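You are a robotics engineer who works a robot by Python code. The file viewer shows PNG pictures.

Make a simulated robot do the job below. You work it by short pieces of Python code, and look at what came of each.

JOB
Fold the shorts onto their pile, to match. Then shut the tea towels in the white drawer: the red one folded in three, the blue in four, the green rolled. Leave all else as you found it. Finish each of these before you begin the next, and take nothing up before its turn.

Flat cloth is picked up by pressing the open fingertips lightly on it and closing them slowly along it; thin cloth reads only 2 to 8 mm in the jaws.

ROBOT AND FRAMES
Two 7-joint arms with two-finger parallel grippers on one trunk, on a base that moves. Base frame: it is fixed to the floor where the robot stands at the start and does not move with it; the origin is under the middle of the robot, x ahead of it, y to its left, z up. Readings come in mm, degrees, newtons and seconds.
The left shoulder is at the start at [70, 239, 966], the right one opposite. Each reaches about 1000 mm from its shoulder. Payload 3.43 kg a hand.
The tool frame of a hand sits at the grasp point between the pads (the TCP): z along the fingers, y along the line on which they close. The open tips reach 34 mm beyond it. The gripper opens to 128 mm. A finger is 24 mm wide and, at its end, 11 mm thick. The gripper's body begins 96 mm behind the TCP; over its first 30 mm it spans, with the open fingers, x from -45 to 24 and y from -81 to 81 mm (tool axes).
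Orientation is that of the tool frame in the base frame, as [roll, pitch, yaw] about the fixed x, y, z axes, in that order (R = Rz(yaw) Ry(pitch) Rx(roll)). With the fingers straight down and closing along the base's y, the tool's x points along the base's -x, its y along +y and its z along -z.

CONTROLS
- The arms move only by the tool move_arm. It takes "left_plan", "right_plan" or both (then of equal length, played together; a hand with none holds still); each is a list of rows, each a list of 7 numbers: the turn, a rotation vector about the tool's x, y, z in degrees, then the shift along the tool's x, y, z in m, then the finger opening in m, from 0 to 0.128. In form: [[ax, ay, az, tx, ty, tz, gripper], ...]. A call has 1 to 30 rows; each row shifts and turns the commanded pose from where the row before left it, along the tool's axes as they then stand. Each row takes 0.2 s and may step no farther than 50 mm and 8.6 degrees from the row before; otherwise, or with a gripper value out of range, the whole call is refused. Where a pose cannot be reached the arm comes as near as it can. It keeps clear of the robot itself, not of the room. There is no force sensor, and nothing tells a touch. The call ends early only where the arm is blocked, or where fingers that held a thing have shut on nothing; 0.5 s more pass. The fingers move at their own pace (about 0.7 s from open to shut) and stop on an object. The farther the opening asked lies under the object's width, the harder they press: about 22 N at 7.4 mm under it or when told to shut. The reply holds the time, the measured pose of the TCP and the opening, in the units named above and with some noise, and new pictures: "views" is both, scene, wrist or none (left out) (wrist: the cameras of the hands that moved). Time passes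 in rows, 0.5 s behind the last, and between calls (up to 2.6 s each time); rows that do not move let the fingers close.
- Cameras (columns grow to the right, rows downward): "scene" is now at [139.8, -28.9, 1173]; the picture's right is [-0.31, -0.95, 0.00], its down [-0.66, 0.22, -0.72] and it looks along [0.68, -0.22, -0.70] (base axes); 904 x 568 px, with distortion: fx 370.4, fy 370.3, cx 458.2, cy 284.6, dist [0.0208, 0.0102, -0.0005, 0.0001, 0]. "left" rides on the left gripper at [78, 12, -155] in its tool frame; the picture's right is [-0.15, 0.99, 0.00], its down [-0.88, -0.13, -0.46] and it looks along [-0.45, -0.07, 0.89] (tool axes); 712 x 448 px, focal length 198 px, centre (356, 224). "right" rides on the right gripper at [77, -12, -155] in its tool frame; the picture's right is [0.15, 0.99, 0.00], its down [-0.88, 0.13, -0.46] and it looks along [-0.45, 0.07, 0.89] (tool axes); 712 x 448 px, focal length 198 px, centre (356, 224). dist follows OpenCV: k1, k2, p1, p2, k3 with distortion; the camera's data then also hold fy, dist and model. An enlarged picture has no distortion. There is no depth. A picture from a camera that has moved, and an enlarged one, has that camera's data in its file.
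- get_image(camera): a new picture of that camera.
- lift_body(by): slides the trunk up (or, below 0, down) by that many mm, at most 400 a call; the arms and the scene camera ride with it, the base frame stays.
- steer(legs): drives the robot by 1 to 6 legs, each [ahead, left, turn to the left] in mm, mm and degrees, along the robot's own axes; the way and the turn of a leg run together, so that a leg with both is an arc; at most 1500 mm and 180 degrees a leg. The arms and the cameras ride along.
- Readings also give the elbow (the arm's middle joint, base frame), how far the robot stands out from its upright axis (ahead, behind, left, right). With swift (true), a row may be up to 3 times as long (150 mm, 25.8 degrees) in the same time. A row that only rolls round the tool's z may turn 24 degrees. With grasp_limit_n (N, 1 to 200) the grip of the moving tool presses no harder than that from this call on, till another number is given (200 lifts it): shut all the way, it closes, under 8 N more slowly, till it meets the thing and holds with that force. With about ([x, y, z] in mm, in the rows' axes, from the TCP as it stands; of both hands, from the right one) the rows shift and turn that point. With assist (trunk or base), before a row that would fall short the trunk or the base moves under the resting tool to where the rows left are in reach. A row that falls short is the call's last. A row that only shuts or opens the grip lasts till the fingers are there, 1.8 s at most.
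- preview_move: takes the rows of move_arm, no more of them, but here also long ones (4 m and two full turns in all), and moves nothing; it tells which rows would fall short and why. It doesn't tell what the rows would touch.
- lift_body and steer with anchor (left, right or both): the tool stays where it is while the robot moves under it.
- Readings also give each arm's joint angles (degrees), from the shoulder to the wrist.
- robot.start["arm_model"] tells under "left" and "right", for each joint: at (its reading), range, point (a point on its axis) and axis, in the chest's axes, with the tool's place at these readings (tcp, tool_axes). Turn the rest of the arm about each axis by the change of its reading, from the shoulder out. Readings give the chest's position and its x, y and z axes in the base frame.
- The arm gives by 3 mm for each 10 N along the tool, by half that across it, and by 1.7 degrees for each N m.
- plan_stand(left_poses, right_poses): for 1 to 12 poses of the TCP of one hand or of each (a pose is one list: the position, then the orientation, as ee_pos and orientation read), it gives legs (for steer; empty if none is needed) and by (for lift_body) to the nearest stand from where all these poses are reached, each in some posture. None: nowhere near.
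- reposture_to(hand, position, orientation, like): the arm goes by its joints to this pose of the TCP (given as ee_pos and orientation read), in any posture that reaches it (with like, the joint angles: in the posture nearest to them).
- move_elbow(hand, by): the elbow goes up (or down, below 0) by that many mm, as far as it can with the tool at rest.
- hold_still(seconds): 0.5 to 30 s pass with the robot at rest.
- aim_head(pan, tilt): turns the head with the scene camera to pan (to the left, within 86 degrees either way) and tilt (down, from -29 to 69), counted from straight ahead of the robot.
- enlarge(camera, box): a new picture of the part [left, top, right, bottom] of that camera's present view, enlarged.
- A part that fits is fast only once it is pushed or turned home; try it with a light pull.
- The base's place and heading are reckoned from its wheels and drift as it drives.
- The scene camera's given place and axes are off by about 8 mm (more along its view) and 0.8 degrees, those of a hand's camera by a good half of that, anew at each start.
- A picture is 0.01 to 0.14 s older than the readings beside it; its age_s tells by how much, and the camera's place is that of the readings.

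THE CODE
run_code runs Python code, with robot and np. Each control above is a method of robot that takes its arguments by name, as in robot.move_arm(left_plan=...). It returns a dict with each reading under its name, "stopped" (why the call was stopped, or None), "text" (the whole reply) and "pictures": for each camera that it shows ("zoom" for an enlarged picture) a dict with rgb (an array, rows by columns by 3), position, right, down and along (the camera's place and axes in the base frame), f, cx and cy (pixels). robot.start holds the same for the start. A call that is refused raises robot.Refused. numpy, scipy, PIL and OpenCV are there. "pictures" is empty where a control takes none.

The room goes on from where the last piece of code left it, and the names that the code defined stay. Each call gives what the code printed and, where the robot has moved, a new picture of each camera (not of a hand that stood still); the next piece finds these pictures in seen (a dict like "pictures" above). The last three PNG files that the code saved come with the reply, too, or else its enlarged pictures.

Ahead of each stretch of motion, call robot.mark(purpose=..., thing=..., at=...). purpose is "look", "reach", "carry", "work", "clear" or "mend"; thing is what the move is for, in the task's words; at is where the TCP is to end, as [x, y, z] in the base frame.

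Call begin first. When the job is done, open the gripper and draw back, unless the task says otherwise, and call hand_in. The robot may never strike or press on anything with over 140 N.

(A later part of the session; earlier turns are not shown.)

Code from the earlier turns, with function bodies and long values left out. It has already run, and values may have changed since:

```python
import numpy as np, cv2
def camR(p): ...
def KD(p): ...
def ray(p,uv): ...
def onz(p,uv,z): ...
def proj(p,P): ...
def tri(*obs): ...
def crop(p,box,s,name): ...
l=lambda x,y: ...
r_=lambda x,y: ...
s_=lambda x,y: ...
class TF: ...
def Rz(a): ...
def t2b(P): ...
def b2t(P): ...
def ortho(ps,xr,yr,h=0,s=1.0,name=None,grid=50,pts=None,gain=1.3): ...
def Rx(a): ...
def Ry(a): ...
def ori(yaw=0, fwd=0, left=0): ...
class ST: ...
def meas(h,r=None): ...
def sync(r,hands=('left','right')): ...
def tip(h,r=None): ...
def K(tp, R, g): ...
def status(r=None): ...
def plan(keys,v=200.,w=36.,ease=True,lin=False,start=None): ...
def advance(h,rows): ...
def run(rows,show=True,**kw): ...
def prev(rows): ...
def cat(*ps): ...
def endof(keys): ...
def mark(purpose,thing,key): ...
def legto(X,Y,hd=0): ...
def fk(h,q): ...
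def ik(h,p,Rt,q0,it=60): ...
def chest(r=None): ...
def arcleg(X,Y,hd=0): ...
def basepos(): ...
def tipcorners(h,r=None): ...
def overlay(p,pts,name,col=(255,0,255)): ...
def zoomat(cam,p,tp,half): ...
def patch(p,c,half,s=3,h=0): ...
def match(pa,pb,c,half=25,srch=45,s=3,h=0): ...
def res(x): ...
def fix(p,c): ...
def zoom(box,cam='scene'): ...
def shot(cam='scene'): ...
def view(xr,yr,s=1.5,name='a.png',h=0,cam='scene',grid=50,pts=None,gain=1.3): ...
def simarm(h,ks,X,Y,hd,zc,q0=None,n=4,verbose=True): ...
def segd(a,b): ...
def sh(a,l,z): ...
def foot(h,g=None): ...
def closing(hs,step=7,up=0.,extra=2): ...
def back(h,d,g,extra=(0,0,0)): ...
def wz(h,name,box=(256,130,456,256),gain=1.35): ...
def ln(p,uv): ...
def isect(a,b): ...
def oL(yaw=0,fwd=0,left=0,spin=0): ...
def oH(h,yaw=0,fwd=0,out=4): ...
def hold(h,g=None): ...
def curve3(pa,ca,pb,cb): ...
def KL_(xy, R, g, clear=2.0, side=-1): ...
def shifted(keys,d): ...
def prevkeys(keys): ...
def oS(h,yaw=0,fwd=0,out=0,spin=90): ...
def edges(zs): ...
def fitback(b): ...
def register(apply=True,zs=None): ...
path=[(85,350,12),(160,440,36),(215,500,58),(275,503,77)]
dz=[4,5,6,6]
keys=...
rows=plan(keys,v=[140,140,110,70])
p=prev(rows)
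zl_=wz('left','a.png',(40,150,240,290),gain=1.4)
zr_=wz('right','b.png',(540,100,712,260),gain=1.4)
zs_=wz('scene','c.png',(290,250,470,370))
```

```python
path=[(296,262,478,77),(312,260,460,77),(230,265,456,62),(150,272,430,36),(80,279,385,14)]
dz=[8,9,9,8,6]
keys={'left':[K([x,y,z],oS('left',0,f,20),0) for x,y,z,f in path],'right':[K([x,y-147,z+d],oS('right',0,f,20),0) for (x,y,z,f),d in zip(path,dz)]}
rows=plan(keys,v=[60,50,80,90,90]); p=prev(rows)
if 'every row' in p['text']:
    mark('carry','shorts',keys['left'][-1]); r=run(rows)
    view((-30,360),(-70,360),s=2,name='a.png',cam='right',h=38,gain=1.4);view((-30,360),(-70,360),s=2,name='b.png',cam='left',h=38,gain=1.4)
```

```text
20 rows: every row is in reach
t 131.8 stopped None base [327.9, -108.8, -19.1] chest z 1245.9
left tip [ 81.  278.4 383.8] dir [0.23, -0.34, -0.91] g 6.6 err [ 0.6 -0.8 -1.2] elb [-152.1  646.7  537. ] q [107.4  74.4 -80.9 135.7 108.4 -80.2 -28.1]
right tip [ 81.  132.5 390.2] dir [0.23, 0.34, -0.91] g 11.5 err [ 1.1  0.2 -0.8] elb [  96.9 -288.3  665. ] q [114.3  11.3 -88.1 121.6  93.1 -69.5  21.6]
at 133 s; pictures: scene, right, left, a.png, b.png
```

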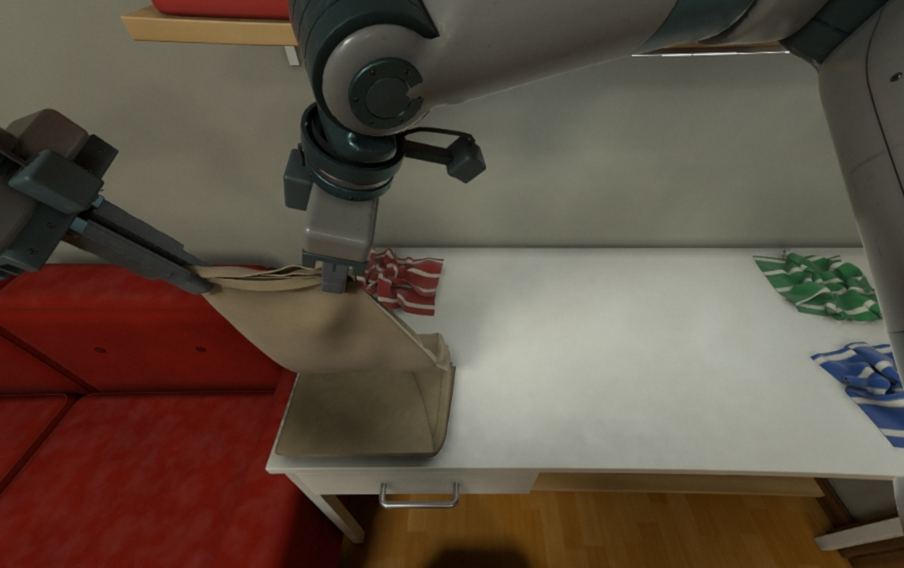

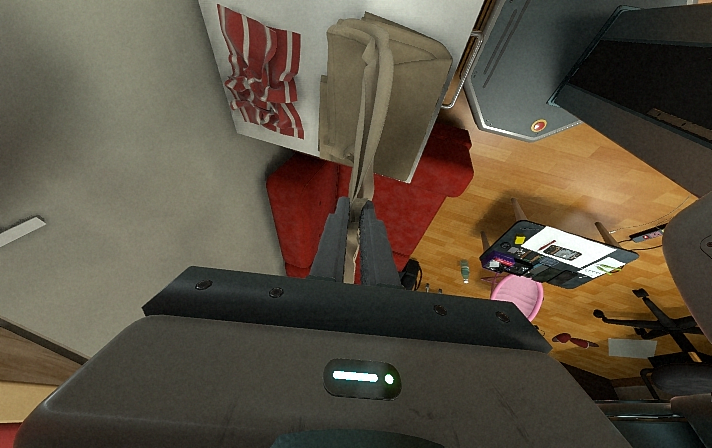

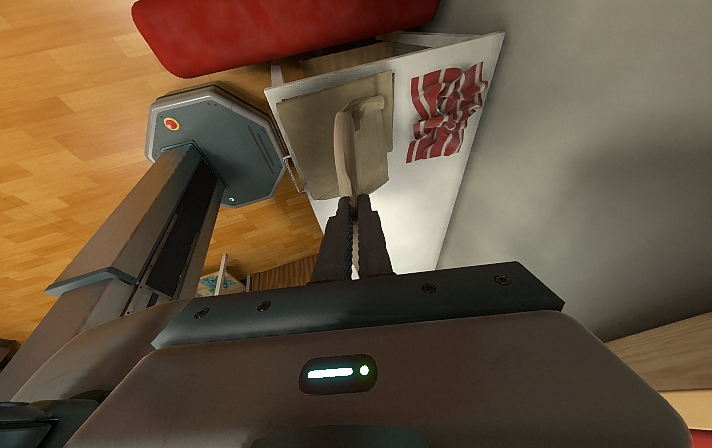

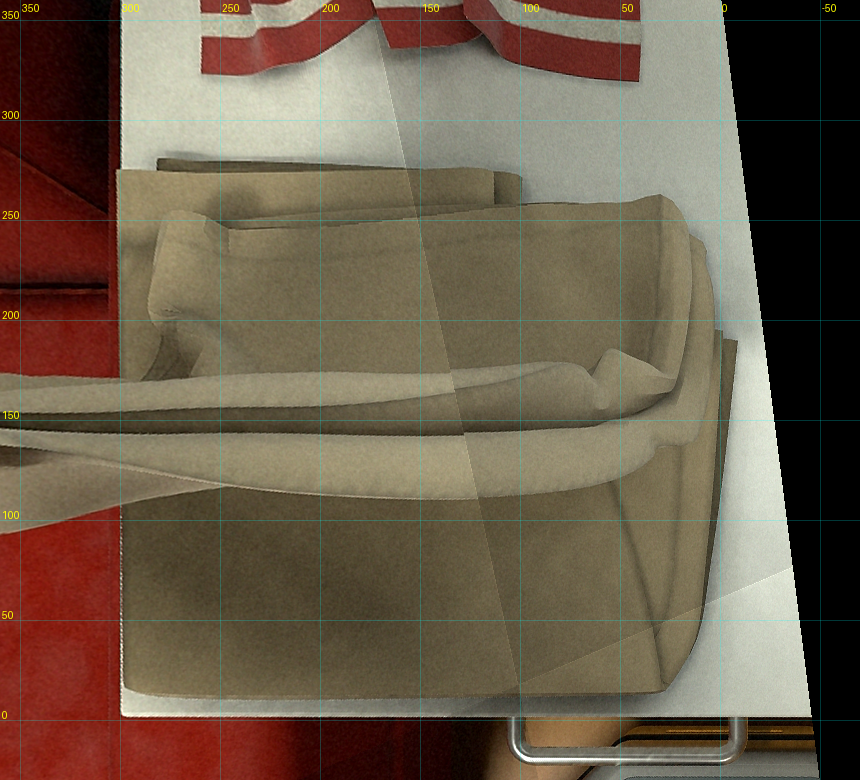

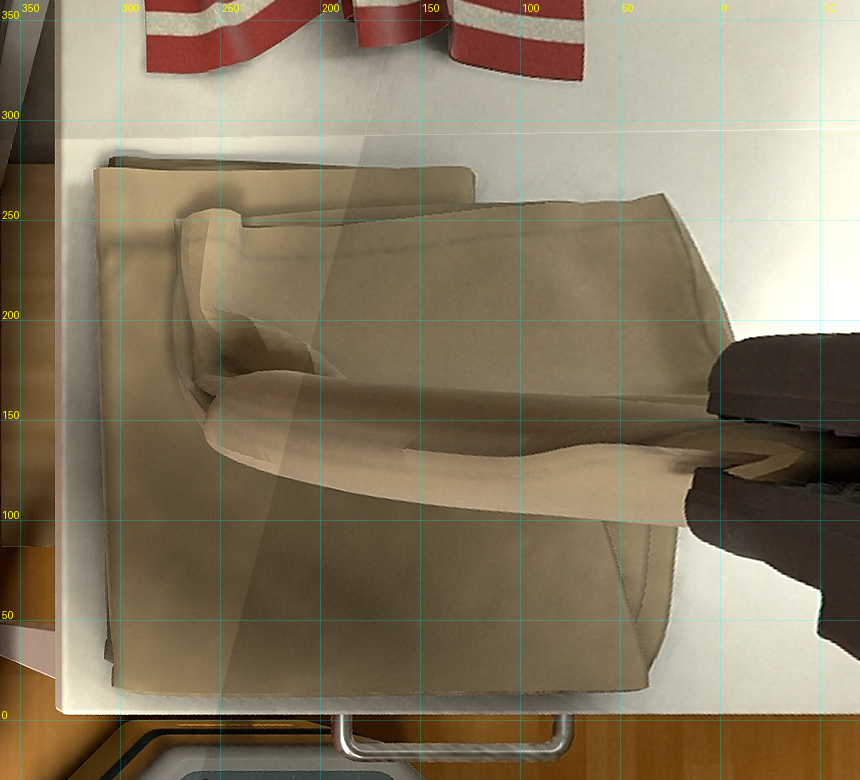

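```python
path=[(42,283,382,3),(2,286,345,-8),(-16,287,295,-15)]
dz=[4,2,0]
keys={'left':[K([x,y,z],oS('left',0,f,20),0) for x,y,z,f in path],'right':[K([x,y-147,z+d],oS('right',0,f,20),0) for (x,y,z,f),d in zip(path,dz)]}
rows=plan(keys,v=80); p=prev(rows)
if 'every row' in p['text']:
    mark('work','shorts',keys['left'][-1]); r=run(rows)
    view((-30,360),(-70,360),s=2,name='a.png',cam='right',h=38,gain=1.4);view((-30,360),(-70,360),s=2,name='b.png',cam='left',h=38,gain=1.4)
```

```text
10 rows: every row is in reach
t 136.0 stopped None base [327.9, -108.8, -19.1] chest z 1246.0
left tip [-15.2 286.5 293.5] dir [-0.24, -0.34, -0.91] g 6.6 err [ 0.5 -0.7 -1.5] elb [-151.8  649.   510. ] q [ 99.1  75.3 -90.2 134.5 120.  -84.3 -27.9]
right tip [-14.8 140.  294.1] dir [-0.24, 0.34, -0.91] g 11.2 err [ 0.9 -0.3 -0.9] elb [ 130.4 -280.9  558. ] q [ 99.4  10.4 -90.4 120.8 105.2 -62.7  20.9]
at 136 s; pictures: scene, right, left, a.png, b.png
```

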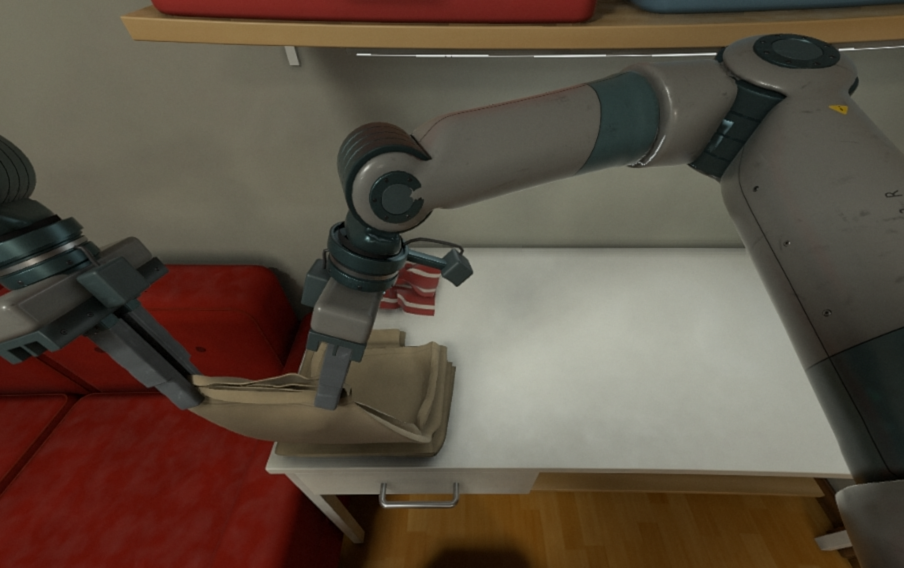

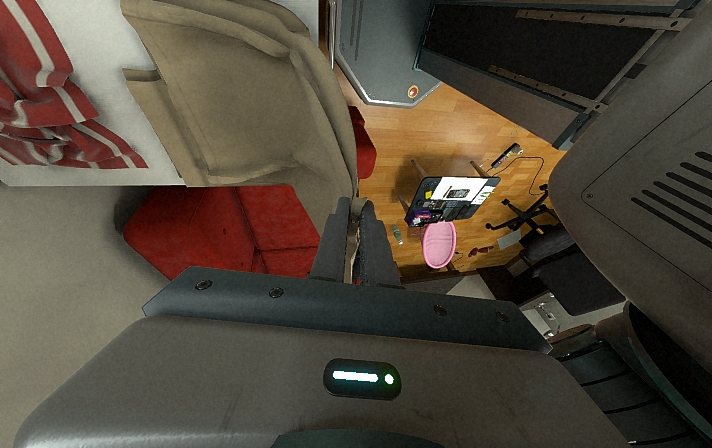

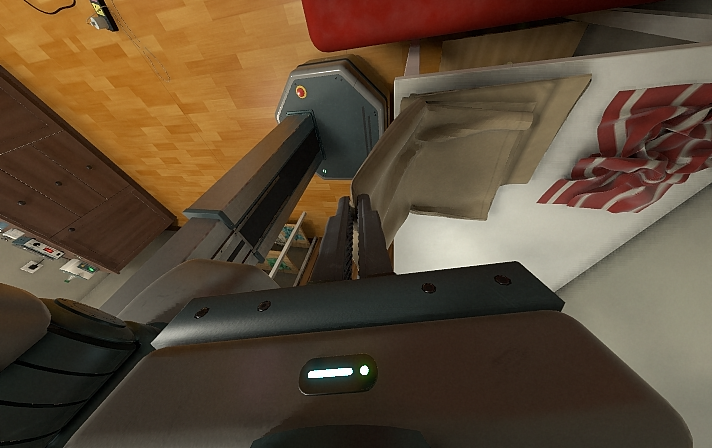

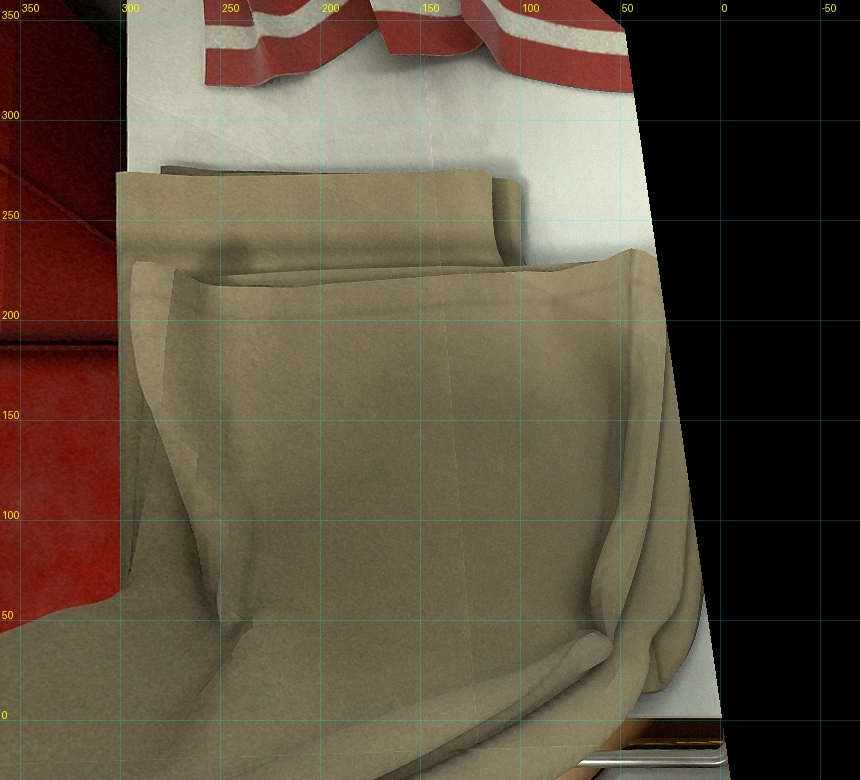

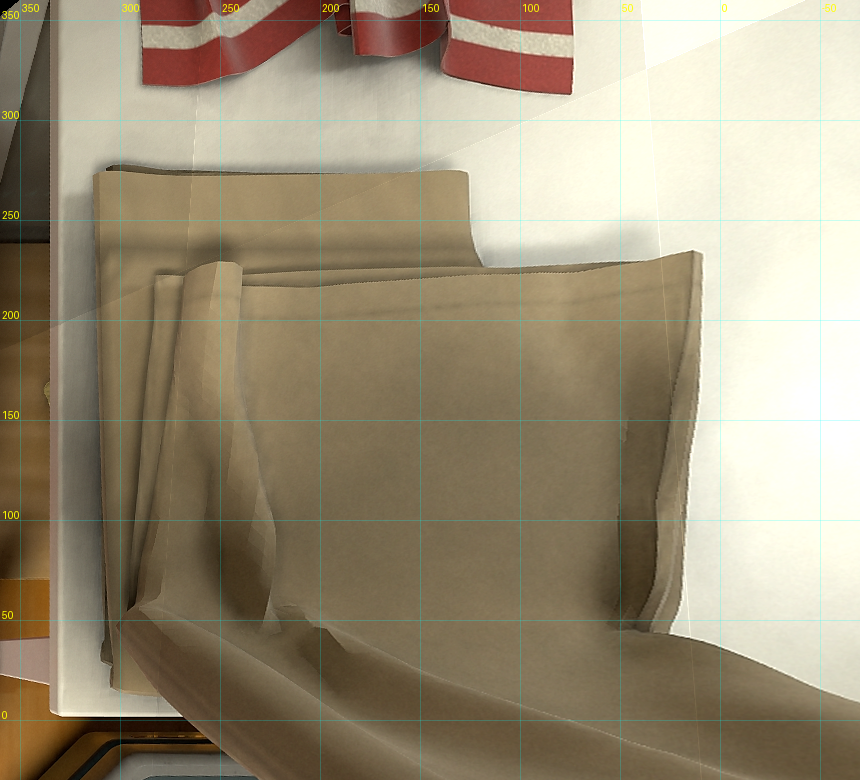

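```python
path=[(5,286,252,-16),(78,285,232,-18),(150,285,186,-21),(203,285,122,-23),(232,285,64,-24)]
keys={'left':[K([x,y,z],oS('left',0,f,20),0) for x,y,z,f in path],'right':[K([x,y-147,z],oS('right',0,f,20),0) for (x,y,z,f) in path]}
rows=plan(keys,v=[100,130,130,110,80]); p=prev(rows)
if 'every row' in p['text']:
    mark('work','shorts',keys['left'][-1]); r=run(rows)
    view((-30,360),(-70,360),s=2,name='a.png',cam='scene',h=45,gain=1.4);wz('left','b.png',(156,60,556,310));wz('right','c.png',(156,60,556,310))
```

```text
18 rows: every row is in reach
t 140.2 stopped None base [327.9, -108.8, -19.1] chest z 1245.7
left tip [233.9 284.1  63.2] dir [-0.38, -0.34, -0.86] g 6.6 err [ 1.4 -1.4 -0.8] elb [ 39.7 505.8 410. ] q [ 77.5  42.2 -98.3  70.9 115.6 -82.4 -62.7]
right tip [233.7 137.8  62.8] dir [-0.38, 0.34, -0.86] g 11.2 err [ 1.5 -0.6 -1.1] elb [ 122.9 -210.5  377. ] q [ 75.4   0.9 -95.   55.7 111.8 -74.9 -37. ]
at 143 s; pictures: scene, right, left, a.png, b.png, c.png
```

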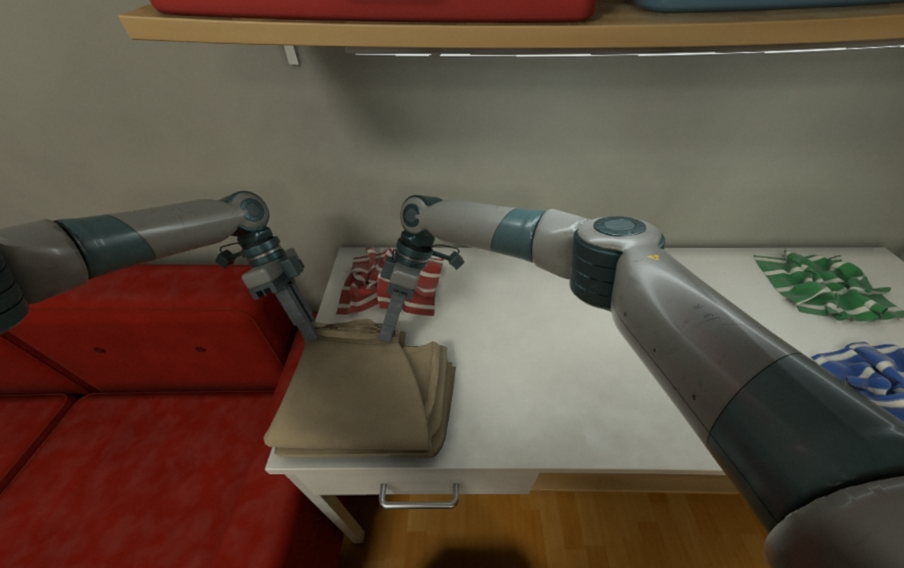

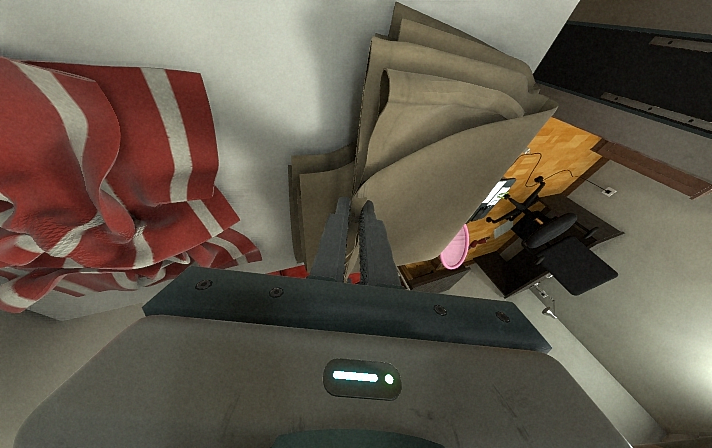

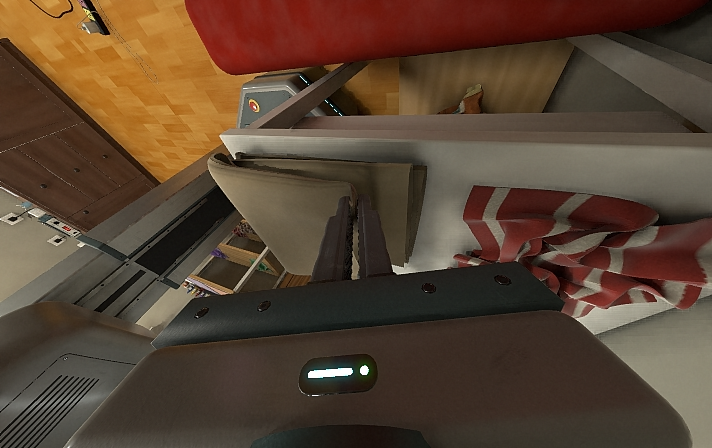

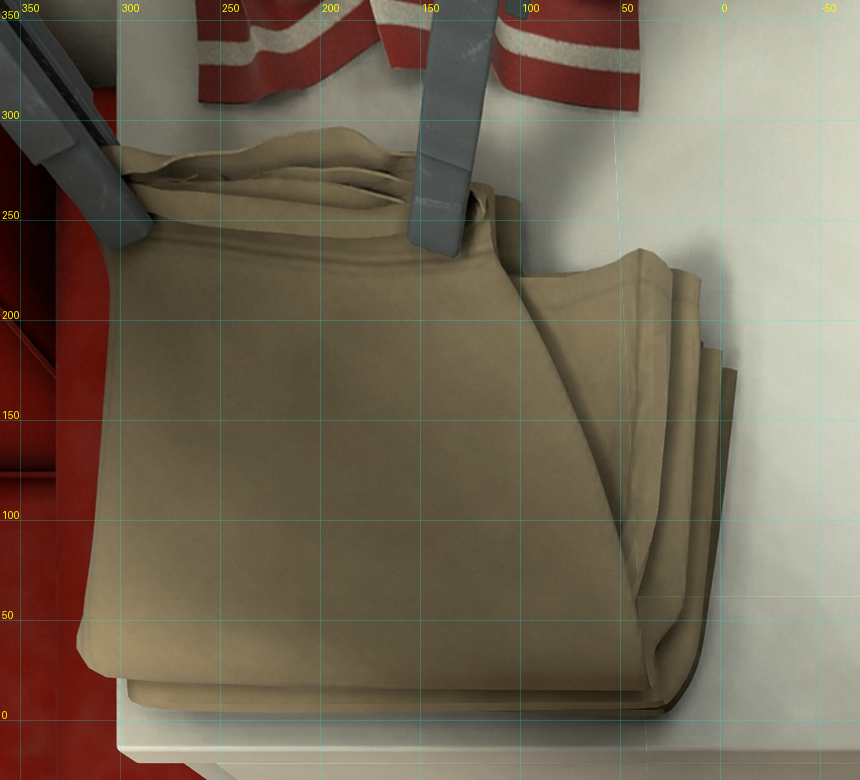

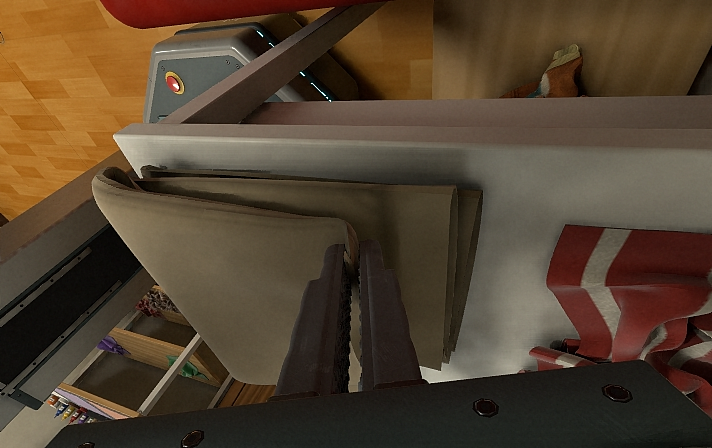

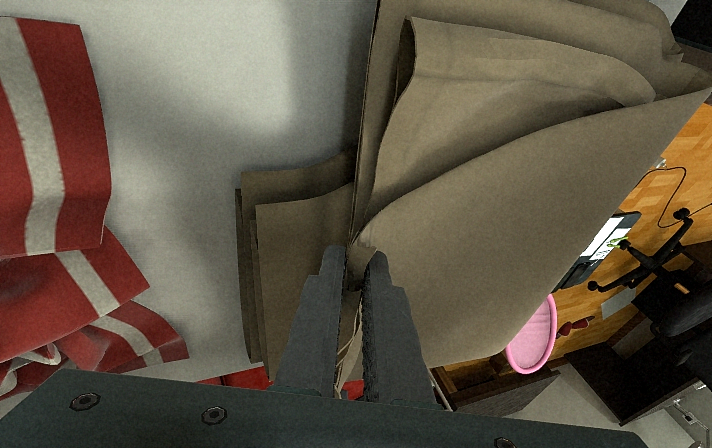

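```python
k1={'left':[K([236,285,67],oS('left',0,-24,20),34)],'right':[K([236,138,67],oS('right',0,-24,20),34)]}
r1=plan(k1,v=10)
k2={'left':[K([280,285,70],oS('left',0,-15,20),34),K([305,300,110],oS('left',0,-5,18),34),K([240,375,150],oS('left',0,0,12),40)],
    'right':[K([280,138,70],oS('right',0,-15,20),34),K([305,115,110],oS('right',0,-5,18),34),K([240,-130,150],oS('right',0,0,10),40)]}
rows=cat(r1,plan(k2,v=[70,110,200],start=endof(k1))); p=prev(rows)
if 'every row' in p['text']:
    mark('clear','shorts',k2['left'][-1]); r=run(rows)
    view((-30,360),(-70,360),s=2,name='a.png',cam='scene',h=45,gain=1.4);wz('scene','b.png',(250,300,480,480));wz('right','c.png',(256,100,556,290))
```

```text
19 rows: every row is in reach
t 147.4 stopped None base [327.9, -108.8, -19.1] chest z 1246.8
left tip [241.2 373.9 148.8] dir [-0.0, -0.21, -0.98] g 39.9 err [ 0.9 -1.3 -1.3] elb [-50.6 598.3 476. ] q [ 88.   60.3 -98.4  96.   98.1 -72.9 -56.4]
right tip [ 241.5 -130.1  148.9] dir [0.0, 0.18, -0.98] g 40.2 err [ 1.3 -0.6 -1.1] elb [  72.5 -465.   491. ] q [  91.5   36.3 -103.4  102.3   92.6  -68.2  -25.3]
at 147 s; pictures: scene, right, left, a.png, b.png, c.png
```

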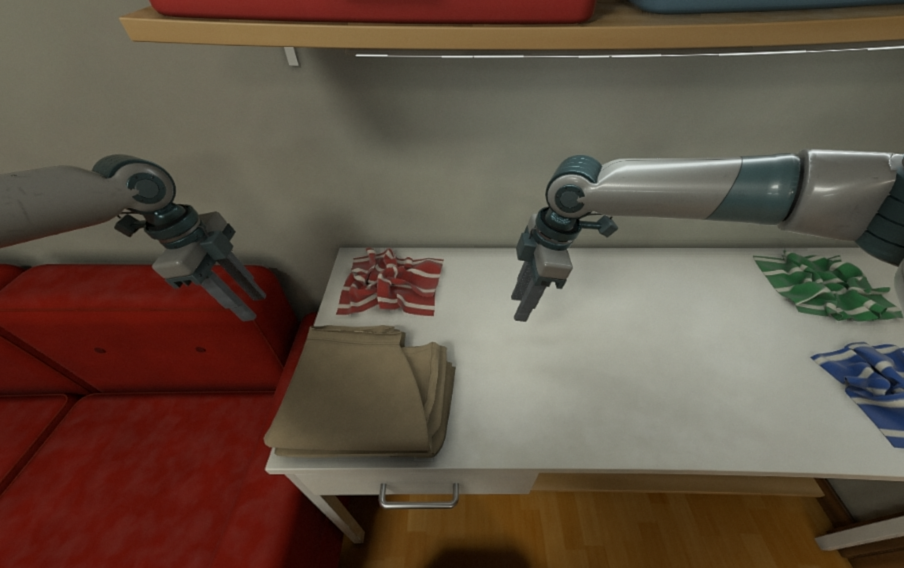

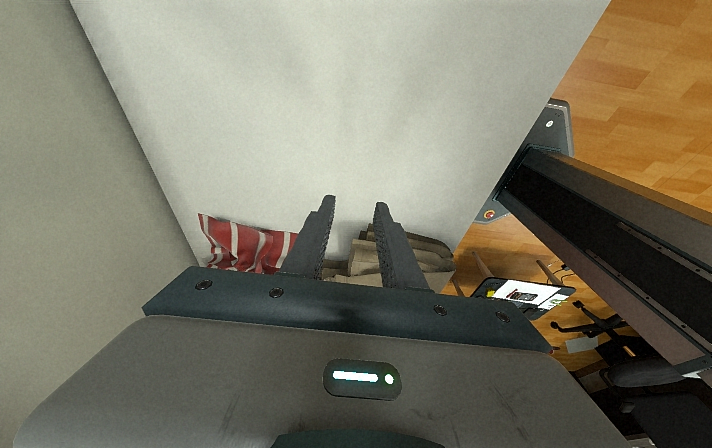

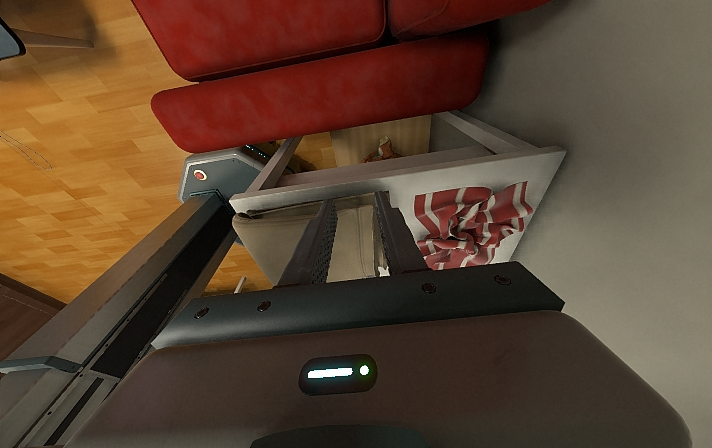

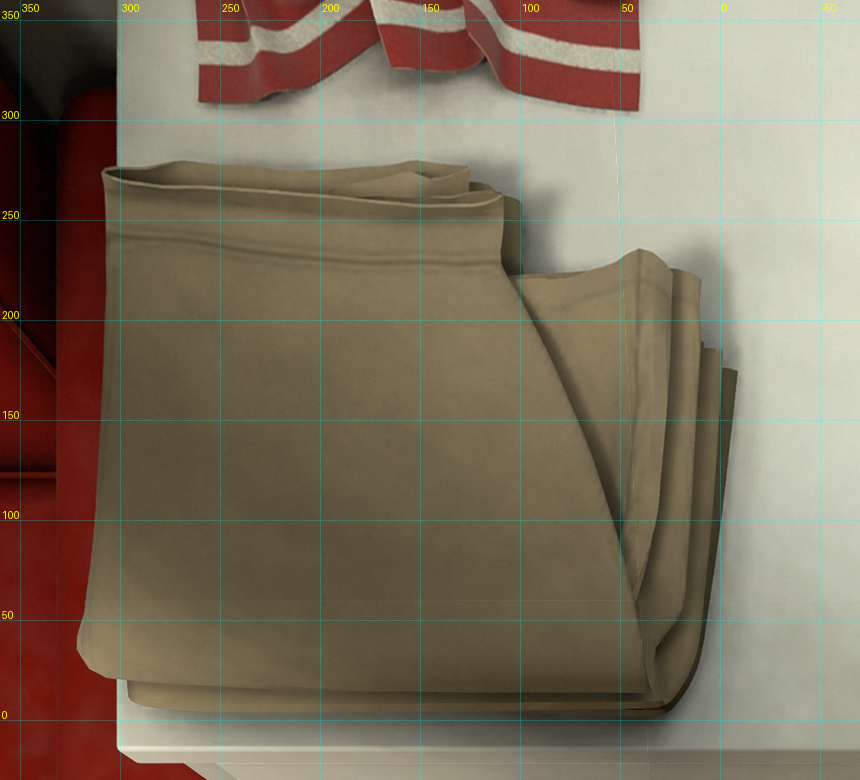

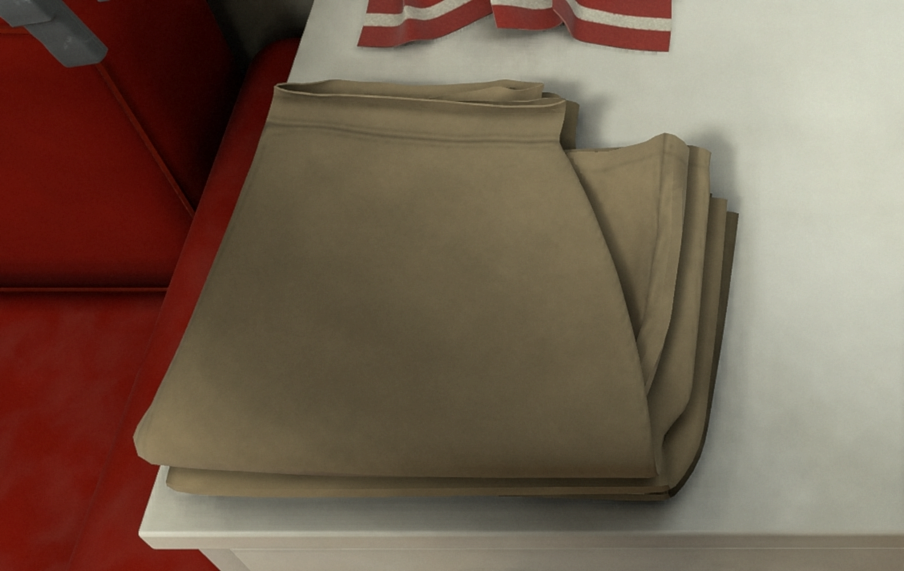

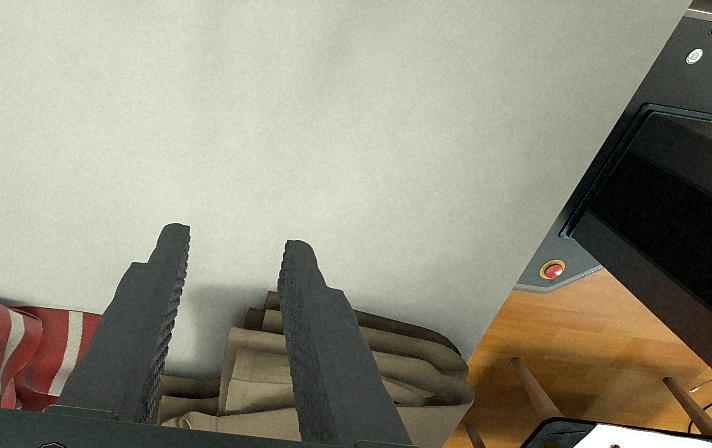

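```python
zl_=wz('left','a.png',(220,170,420,296));zs_=zoom((250,300,480,480)); zl2=wz('left','b.png',(400,140,560,290)); view((300,600),(-20,340),s=2.6,name='c.png',h=2);
```

```text
at 147 s; pictures: a.png, b.png, c.png
```

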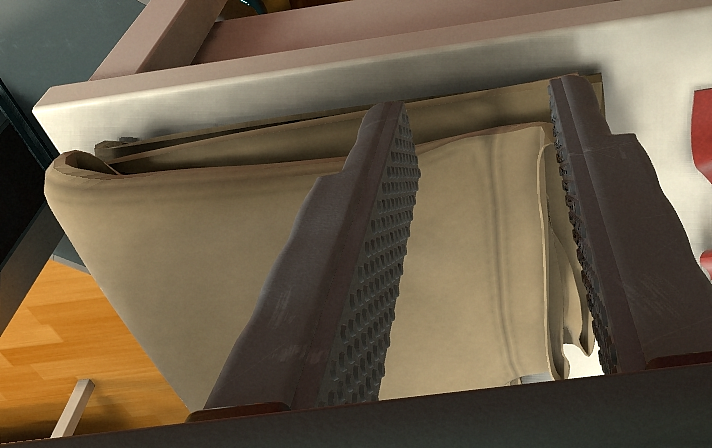

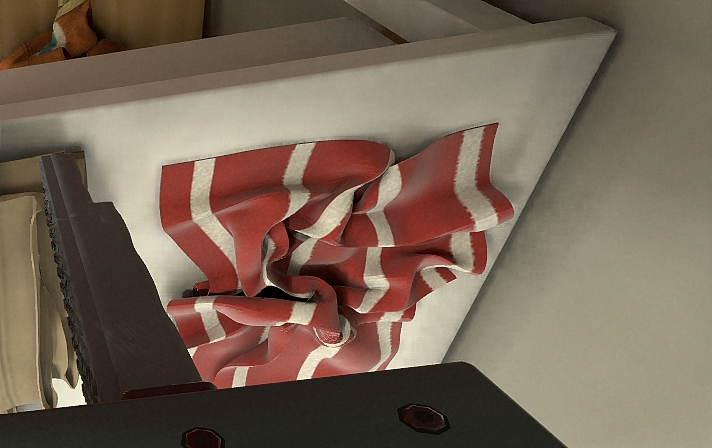

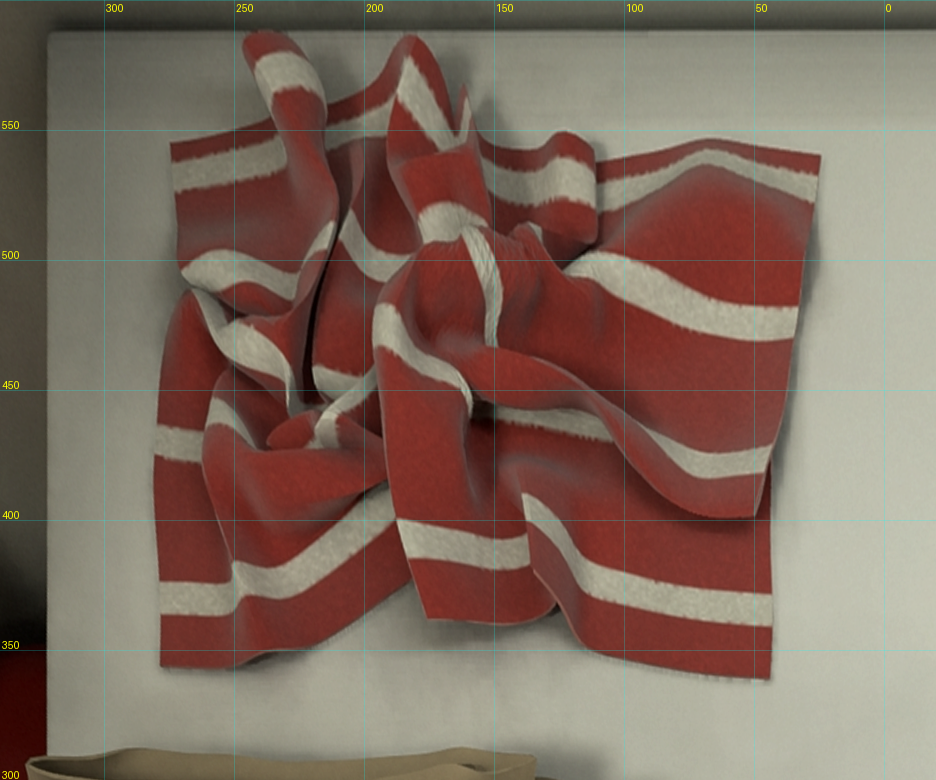

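```python
for n,o in [('corner',((zl_,(55,168)),(zs_,(135,440)))),('waist L',((zl_,(545,128)),(zs_,(275,86))))]:
    X,e=tri(*o); print(n,b2t(X),e)
curve3(zs_,[(150,410),(180,345),(220,240),(260,140)],zl_,[(55,170),(110,178),(200,172),(350,158),(420,148),(480,132),(545,125)])
curve3(zs_,[(200,467),(300,472),(450,477)],zl_,[(45,190),(60,230),(100,295),(150,360),(190,412)])
```

```text
corner [ 31.9 316.7  50.5] [0.6, 0.6]
waist L [263.2 303.7  56.8] [1.6, 1.6]
(150, 410) [ 46.3 312.9  54.1] [0.0, 0.0] [ 83.4 174.1]
(180, 345) [ 83.1 307.8  55.6] [0.2, 0.2] [162.8 174.5]
(220, 240) [148.2 304.8  57.6] [0.4, 0.4] [298.3 162.8]
(260, 140) [224.6 303.3  52.2] [0.0, 0.0] [463.4 136.4]
(200, 467) [ 16.2 276.6  53.1] [0.1, 0.1] [ 64.1 236.7]
(300, 472) [ 13.4 222.8  53.8] [0.0, 0.0] [110.3 308.4]
(450, 477) [ 11.9 144.1  50.4] [0.1, 0.1] [170.7 386.9]
at 147 s; pictures: none, as the robot has not moved
```

```python
def diag(c,hd,d=26,z=0,side=0):
    u=np.array([np.cos(np.radians(hd)),np.sin(np.radians(hd))]); return [c[0]+d*u[0]-side*u[1],c[1]+d*u[1]+side*u[0],z]
kl=[K(diag((338,44),45,z=40),oL(-45),34),K(diag((338,44),45,z=0),oL(-45),34),K([295,45,45],oL(-45),0)]
kr=[K([450,-60,80],oL(60,8),34),K(diag((540,25),135,z=40),oL(45,12),34),K(diag((540,25),135,z=0),oL(45,12),34)]
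a=simarm('left',kl,-230,0,0,1246,n=8);b=simarm('right',kr,-230,0,0,1246,n=8);print([round(segd(i,j)) for i,j in zip(a,b)])
mark('reach','red tea towel',kl[0])
r=robot.steer(legs=[arcleg(-230,0,0)]); sync(r); status(); print(basepos())
zs=register(True); view((300,600),(-20,340),s=2.6,name='c.png',h=2);
```

```text
left tip [356.  62.  40.] err 0 q [  80.   21. -104.   93.   80.  -73.   30.] elb [241. 363. 413.] wr [356.  62. 310.]
left tip [356.  62.   0.] err 0 q [  77.   20. -106.   90.   77.  -71.   29.] elb [238. 356. 389.] wr [356.  62. 270.]
left tip [295.  45.  45.] err 0 q [  80.   21. -105.  104.   76.  -75.   41.] elb [240. 365. 412.] wr [295.  45. 315.]
right tip [450. -60.  80.] err 0 q [  85.   20. -105.   81.   88.  -65.    1.] elb [ 247. -358.  448.] wr [431. -93. 347.]
right tip [522.  43.  40.] err 0 q [  79.    3. -103.   53.   88.  -61.    7.] elb [ 257. -229.  404.] wr [482.   4. 304.]
right tip [522.  43.   0.] err 0 q [  76.    1. -104.   49.   87.  -58.    5.] elb [ 251. -215.  378.] wr [482.   4. 264.]
[168, 140, 159]
t 149.7 stopped None base [451.8, -153.4, -19.2] chest z 1246.9
left tip [371.8 370.1 149.6] dir [-0.0, -0.21, -0.98] g 39.9 err [0. 0. 0.] elb [ 80.7 595.1 476. ] q [ 88.   60.3 -98.4  96.   98.1 -72.9 -56.4]
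right tip [ 371.8 -133.9  149.3] dir [0.0, 0.17, -0.98] g 40.2 err [0. 0. 0.] elb [ 202.8 -468.5  491. ] q [  91.5   36.3 -103.4  102.3   92.6  -68.2  -25.3]
(array([-229.2,    1.5]), np.float64(-0.07971197424739884))
back slope -0.0008 X0 590.8 n 49 span 1400 dy [2.2]
back slope -0.0011 X0 590.2 n 49 span 1400 dy [0.2]
at 150 s; pictures: scene, right, left, c.png
```

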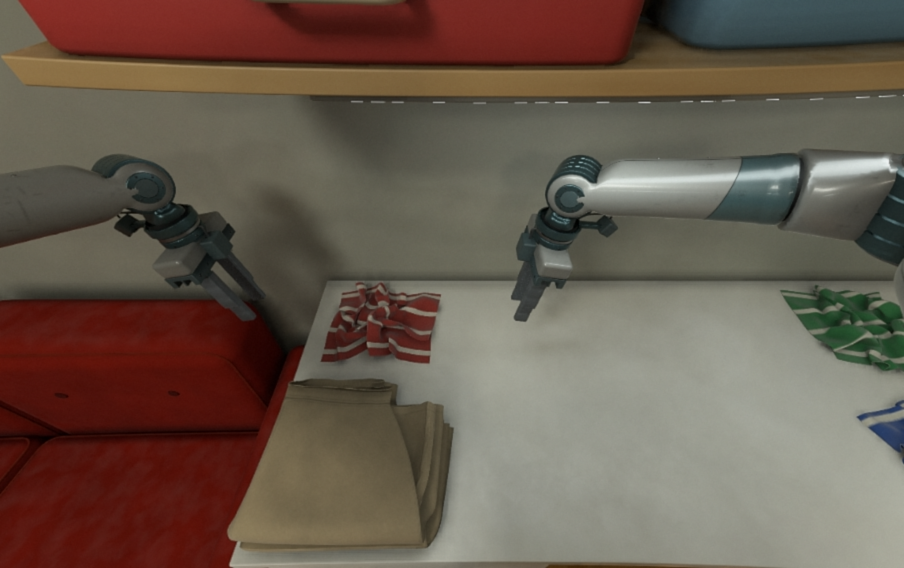

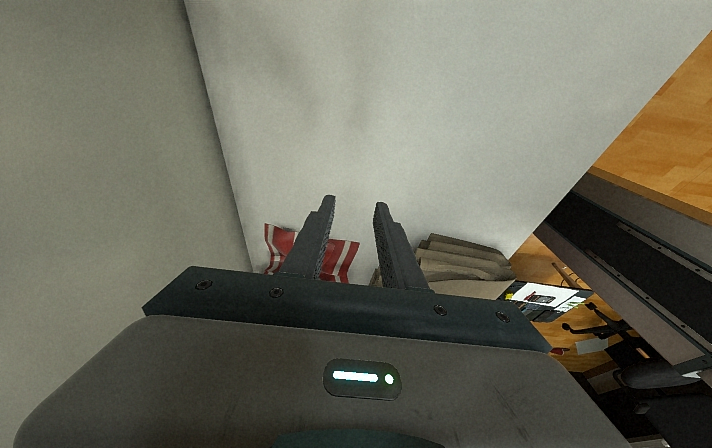

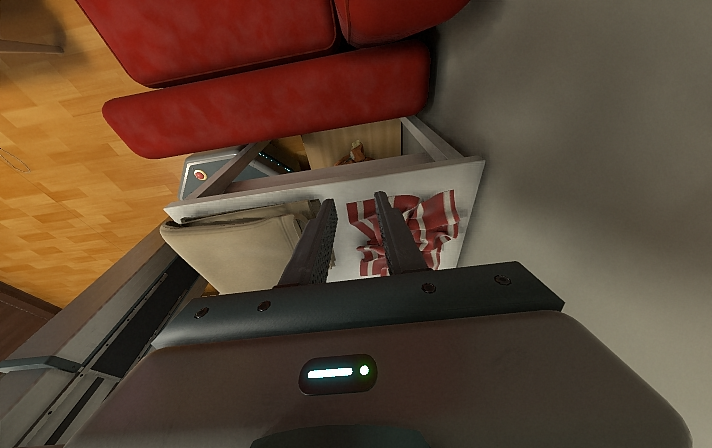

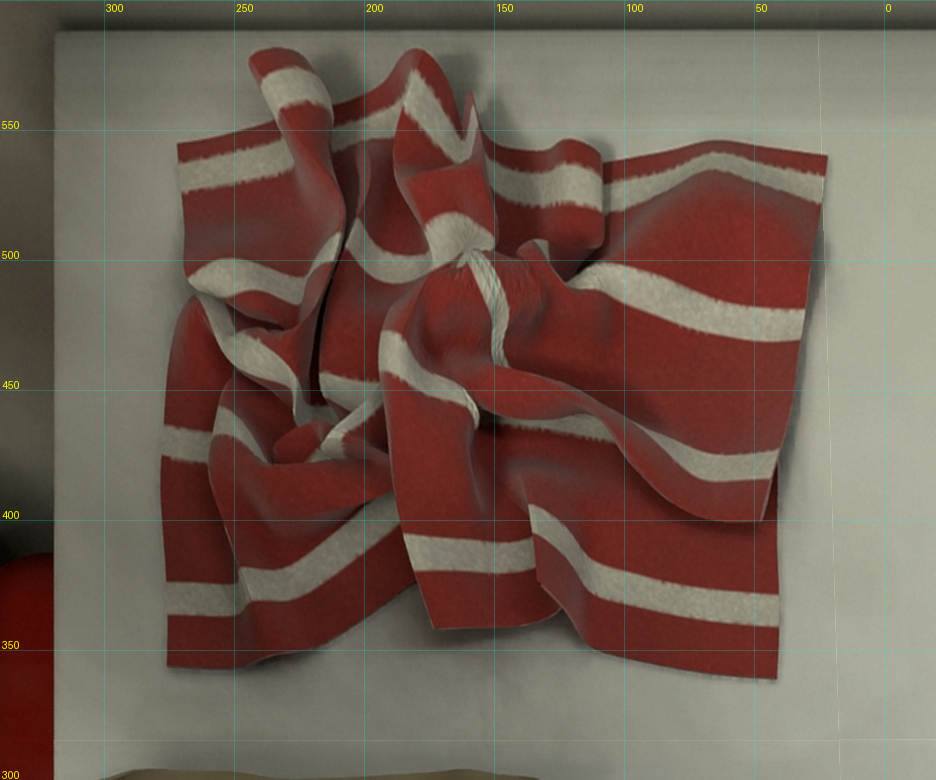

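```python
cL=(339,41); cR=(540,22)
keys={'left':[K([368,170,105],oL(-60,0,-4),34),K(diag(cL,45,27,z=22),oL(-45),34),K(diag(cL,45,27,z=-1.5),oL(-45),34)],
      'right':[K([400,-135,130],oL(75,4,5),34),K([430,-135,110],oL(60,8),34),K([435,-130,105],oL(58,8),34)]}
rows=plan(keys,v=[200,150,40]); p=prev(rows)
if 'every row' in p['text']:
    mark('reach','red tea towel',keys['left'][-1]); r=run(rows); wz('left','a.png')
    e=ST.last['left_ee_pos'][2]-ST.cmd['left'][0][2]
    if 1<e<6:
        mark('work','red tea towel',keys['left'][-1]); r=run(closing(['left'],step=7,extra=1)); wz('left','b.png',(296,160,416,236))
```

```text
14 rows: every row is in reach
t 153.7 stopped None base [451.7, -153.4, -19.2] chest z 1246.6
left tip [358.7  59.1   2.8] dir [-0.0, 0.0, -1.0] g 33.9 err [ 0.2 -1.2  4.3] elb [242.2 353.6 396. ] q [  78.3   20.1 -106.4   91.2   77.6  -70.2   30.2]
right tip [ 435.  -129.4  104.4] dir [0.07, 0.12, -0.99] g 34.3 err [ 0.3  0.4 -0.6] elb [ 225.6 -428.1  468. ] q [  88.1   29.8 -105.    90.2   87.9  -65.9    2.8]
t 160.0 stopped None base [451.7, -153.4, -19.2] chest z 1246.6
left tip [359.7  58.3   2.9] dir [0.0, 0.0, -1.0] g 6.6 err [ 0.8 -2.2  4.4] elb [242.2 353.6 396. ] q [  78.3   20.  -106.4   91.2   77.4  -70.2   30.5]
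right tip [ 435.1 -129.8  104.6] dir [0.07, 0.12, -0.99] g 34.3 err [ 0.2  0.  -0.4] elb [ 225.6 -428.1  468. ] q [  88.2   29.8 -105.    90.3   87.9  -65.9    2.8]
at 160 s; pictures: scene, right, left, a.png, b.png
```

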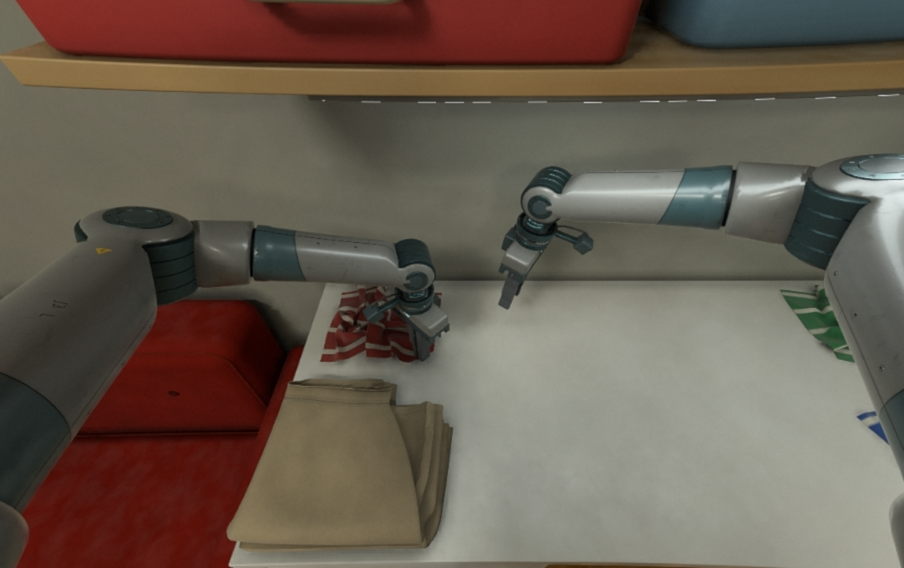

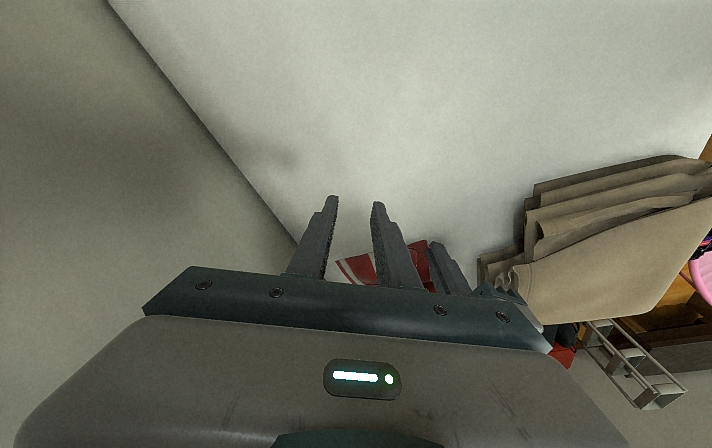

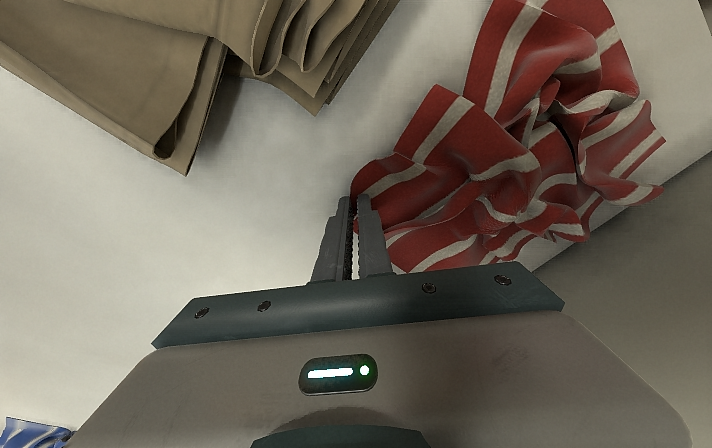

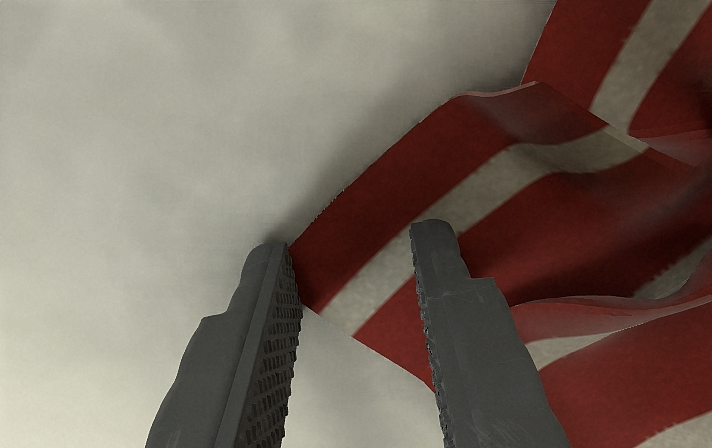

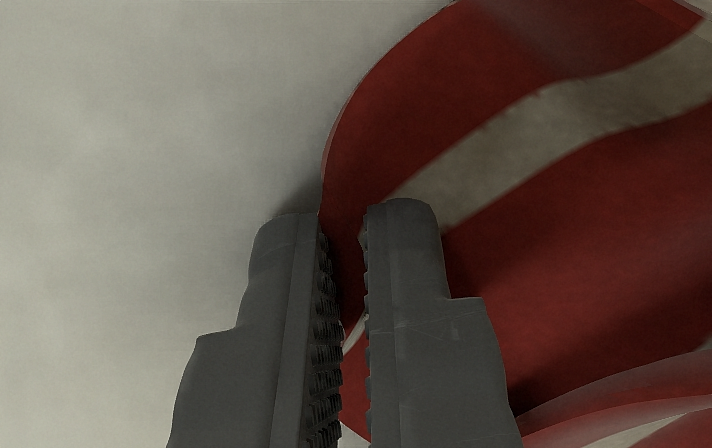

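```python
keys={'left':[K([352,55,25],oL(-45),0),K([305,48,45],oL(-45),0),K([305,48,45],oL(-45),0)],
      'right':[K([445,-115,95],oL(56,9),34),K([490,-25,60],oL(48,12),34),K(diag(cR,135,27,z=30,side=-6),oL(45,12),34)]}
rows=plan(keys,v=[70,130,110]); p=prev(rows)
if 'every row' in p['text']:
    mark('reach','red tea towel',keys['right'][-1]); r=run(rows)
    view((440,600),(-50,150),s=3,name='a.png',cam='right',h=2,pts=foot('right'),grid=25)
```

```text
11 rows: every row is in reach
!! time: 161.3
left_ee_pos: [1011.0, -291.6, 823.2]
left_orientation: [179.8, -0.1, 115.7]
left_grip_width: 0.0
left_joint angles: [80.6, 20.7, -105.4, 96.4, 78.2, -72.7, 33.7]
left_elbow: [1018.0, 30.0, 1169.0]
right_ee_pos: [1059.8, -474.3, 880.1]
right_orientation: [-180.0, 9.5, -144.9]
right_grip_width: 34.3
right_joint angles: [87.1, 25.9, -105.6, 86.3, 86.9, -63.4, 7.2]
right_elbow: [761.0, -685.0, 1216.0]
left joints allow a turn about the tool's z of: [200.0, -140.0]
right joints allow a turn about the tool's z of: [160.0, -170.0]
trunk travel left (down, up): [-725.0, 215.0]
robot x, y, heading: [451.7, -153.4, -19.2]
stands out: [740.0, 300.0, 440.0, 480.0]
chest position: [455.9, -156.9, 1244.8]
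chest axes: [[0.9442, -0.3293, -0.0049], [0.3293, 0.9442, 0.0002], [0.0045, -0.0018, 1.0]]
head pan, tilt: [0.0, 47.1]
stopped in row 4 (left hand): the held thing left the tool; the commanded pose is now the measured one
t 161.3 stopped stopped in row 4 (left hand): the held thing left the tool; the commanded pose is now the measured one base [451.7, -153.4, -19.2] chest z 1244.8
left tip [343.9  51.7  31.2] dir [0.0, 0.0, -1.0] g 0.0 err [0. 0. 0.] elb [245.  357.7 411. ] q [  80.6   20.7 -105.4   96.4   78.2  -72.7   33.7]
right tip [ 453.1 -100.4   88.6] dir [0.1, 0.13, -0.99] g 34.3 err [0. 0. 0.] elb [ 236.6 -402.   458. ] q [  87.1   25.9 -105.6   86.3   86.9  -63.4    7.2]
Traceback (most recent call last):
  File "code82", line 5, in <module>
    mark('reach','red tea towel',keys['right'][-1]); r=run(rows)
                                                       ~~~^^^^^^
RuntimeError: stopped
at 161 s; pictures: scene, right, left
```

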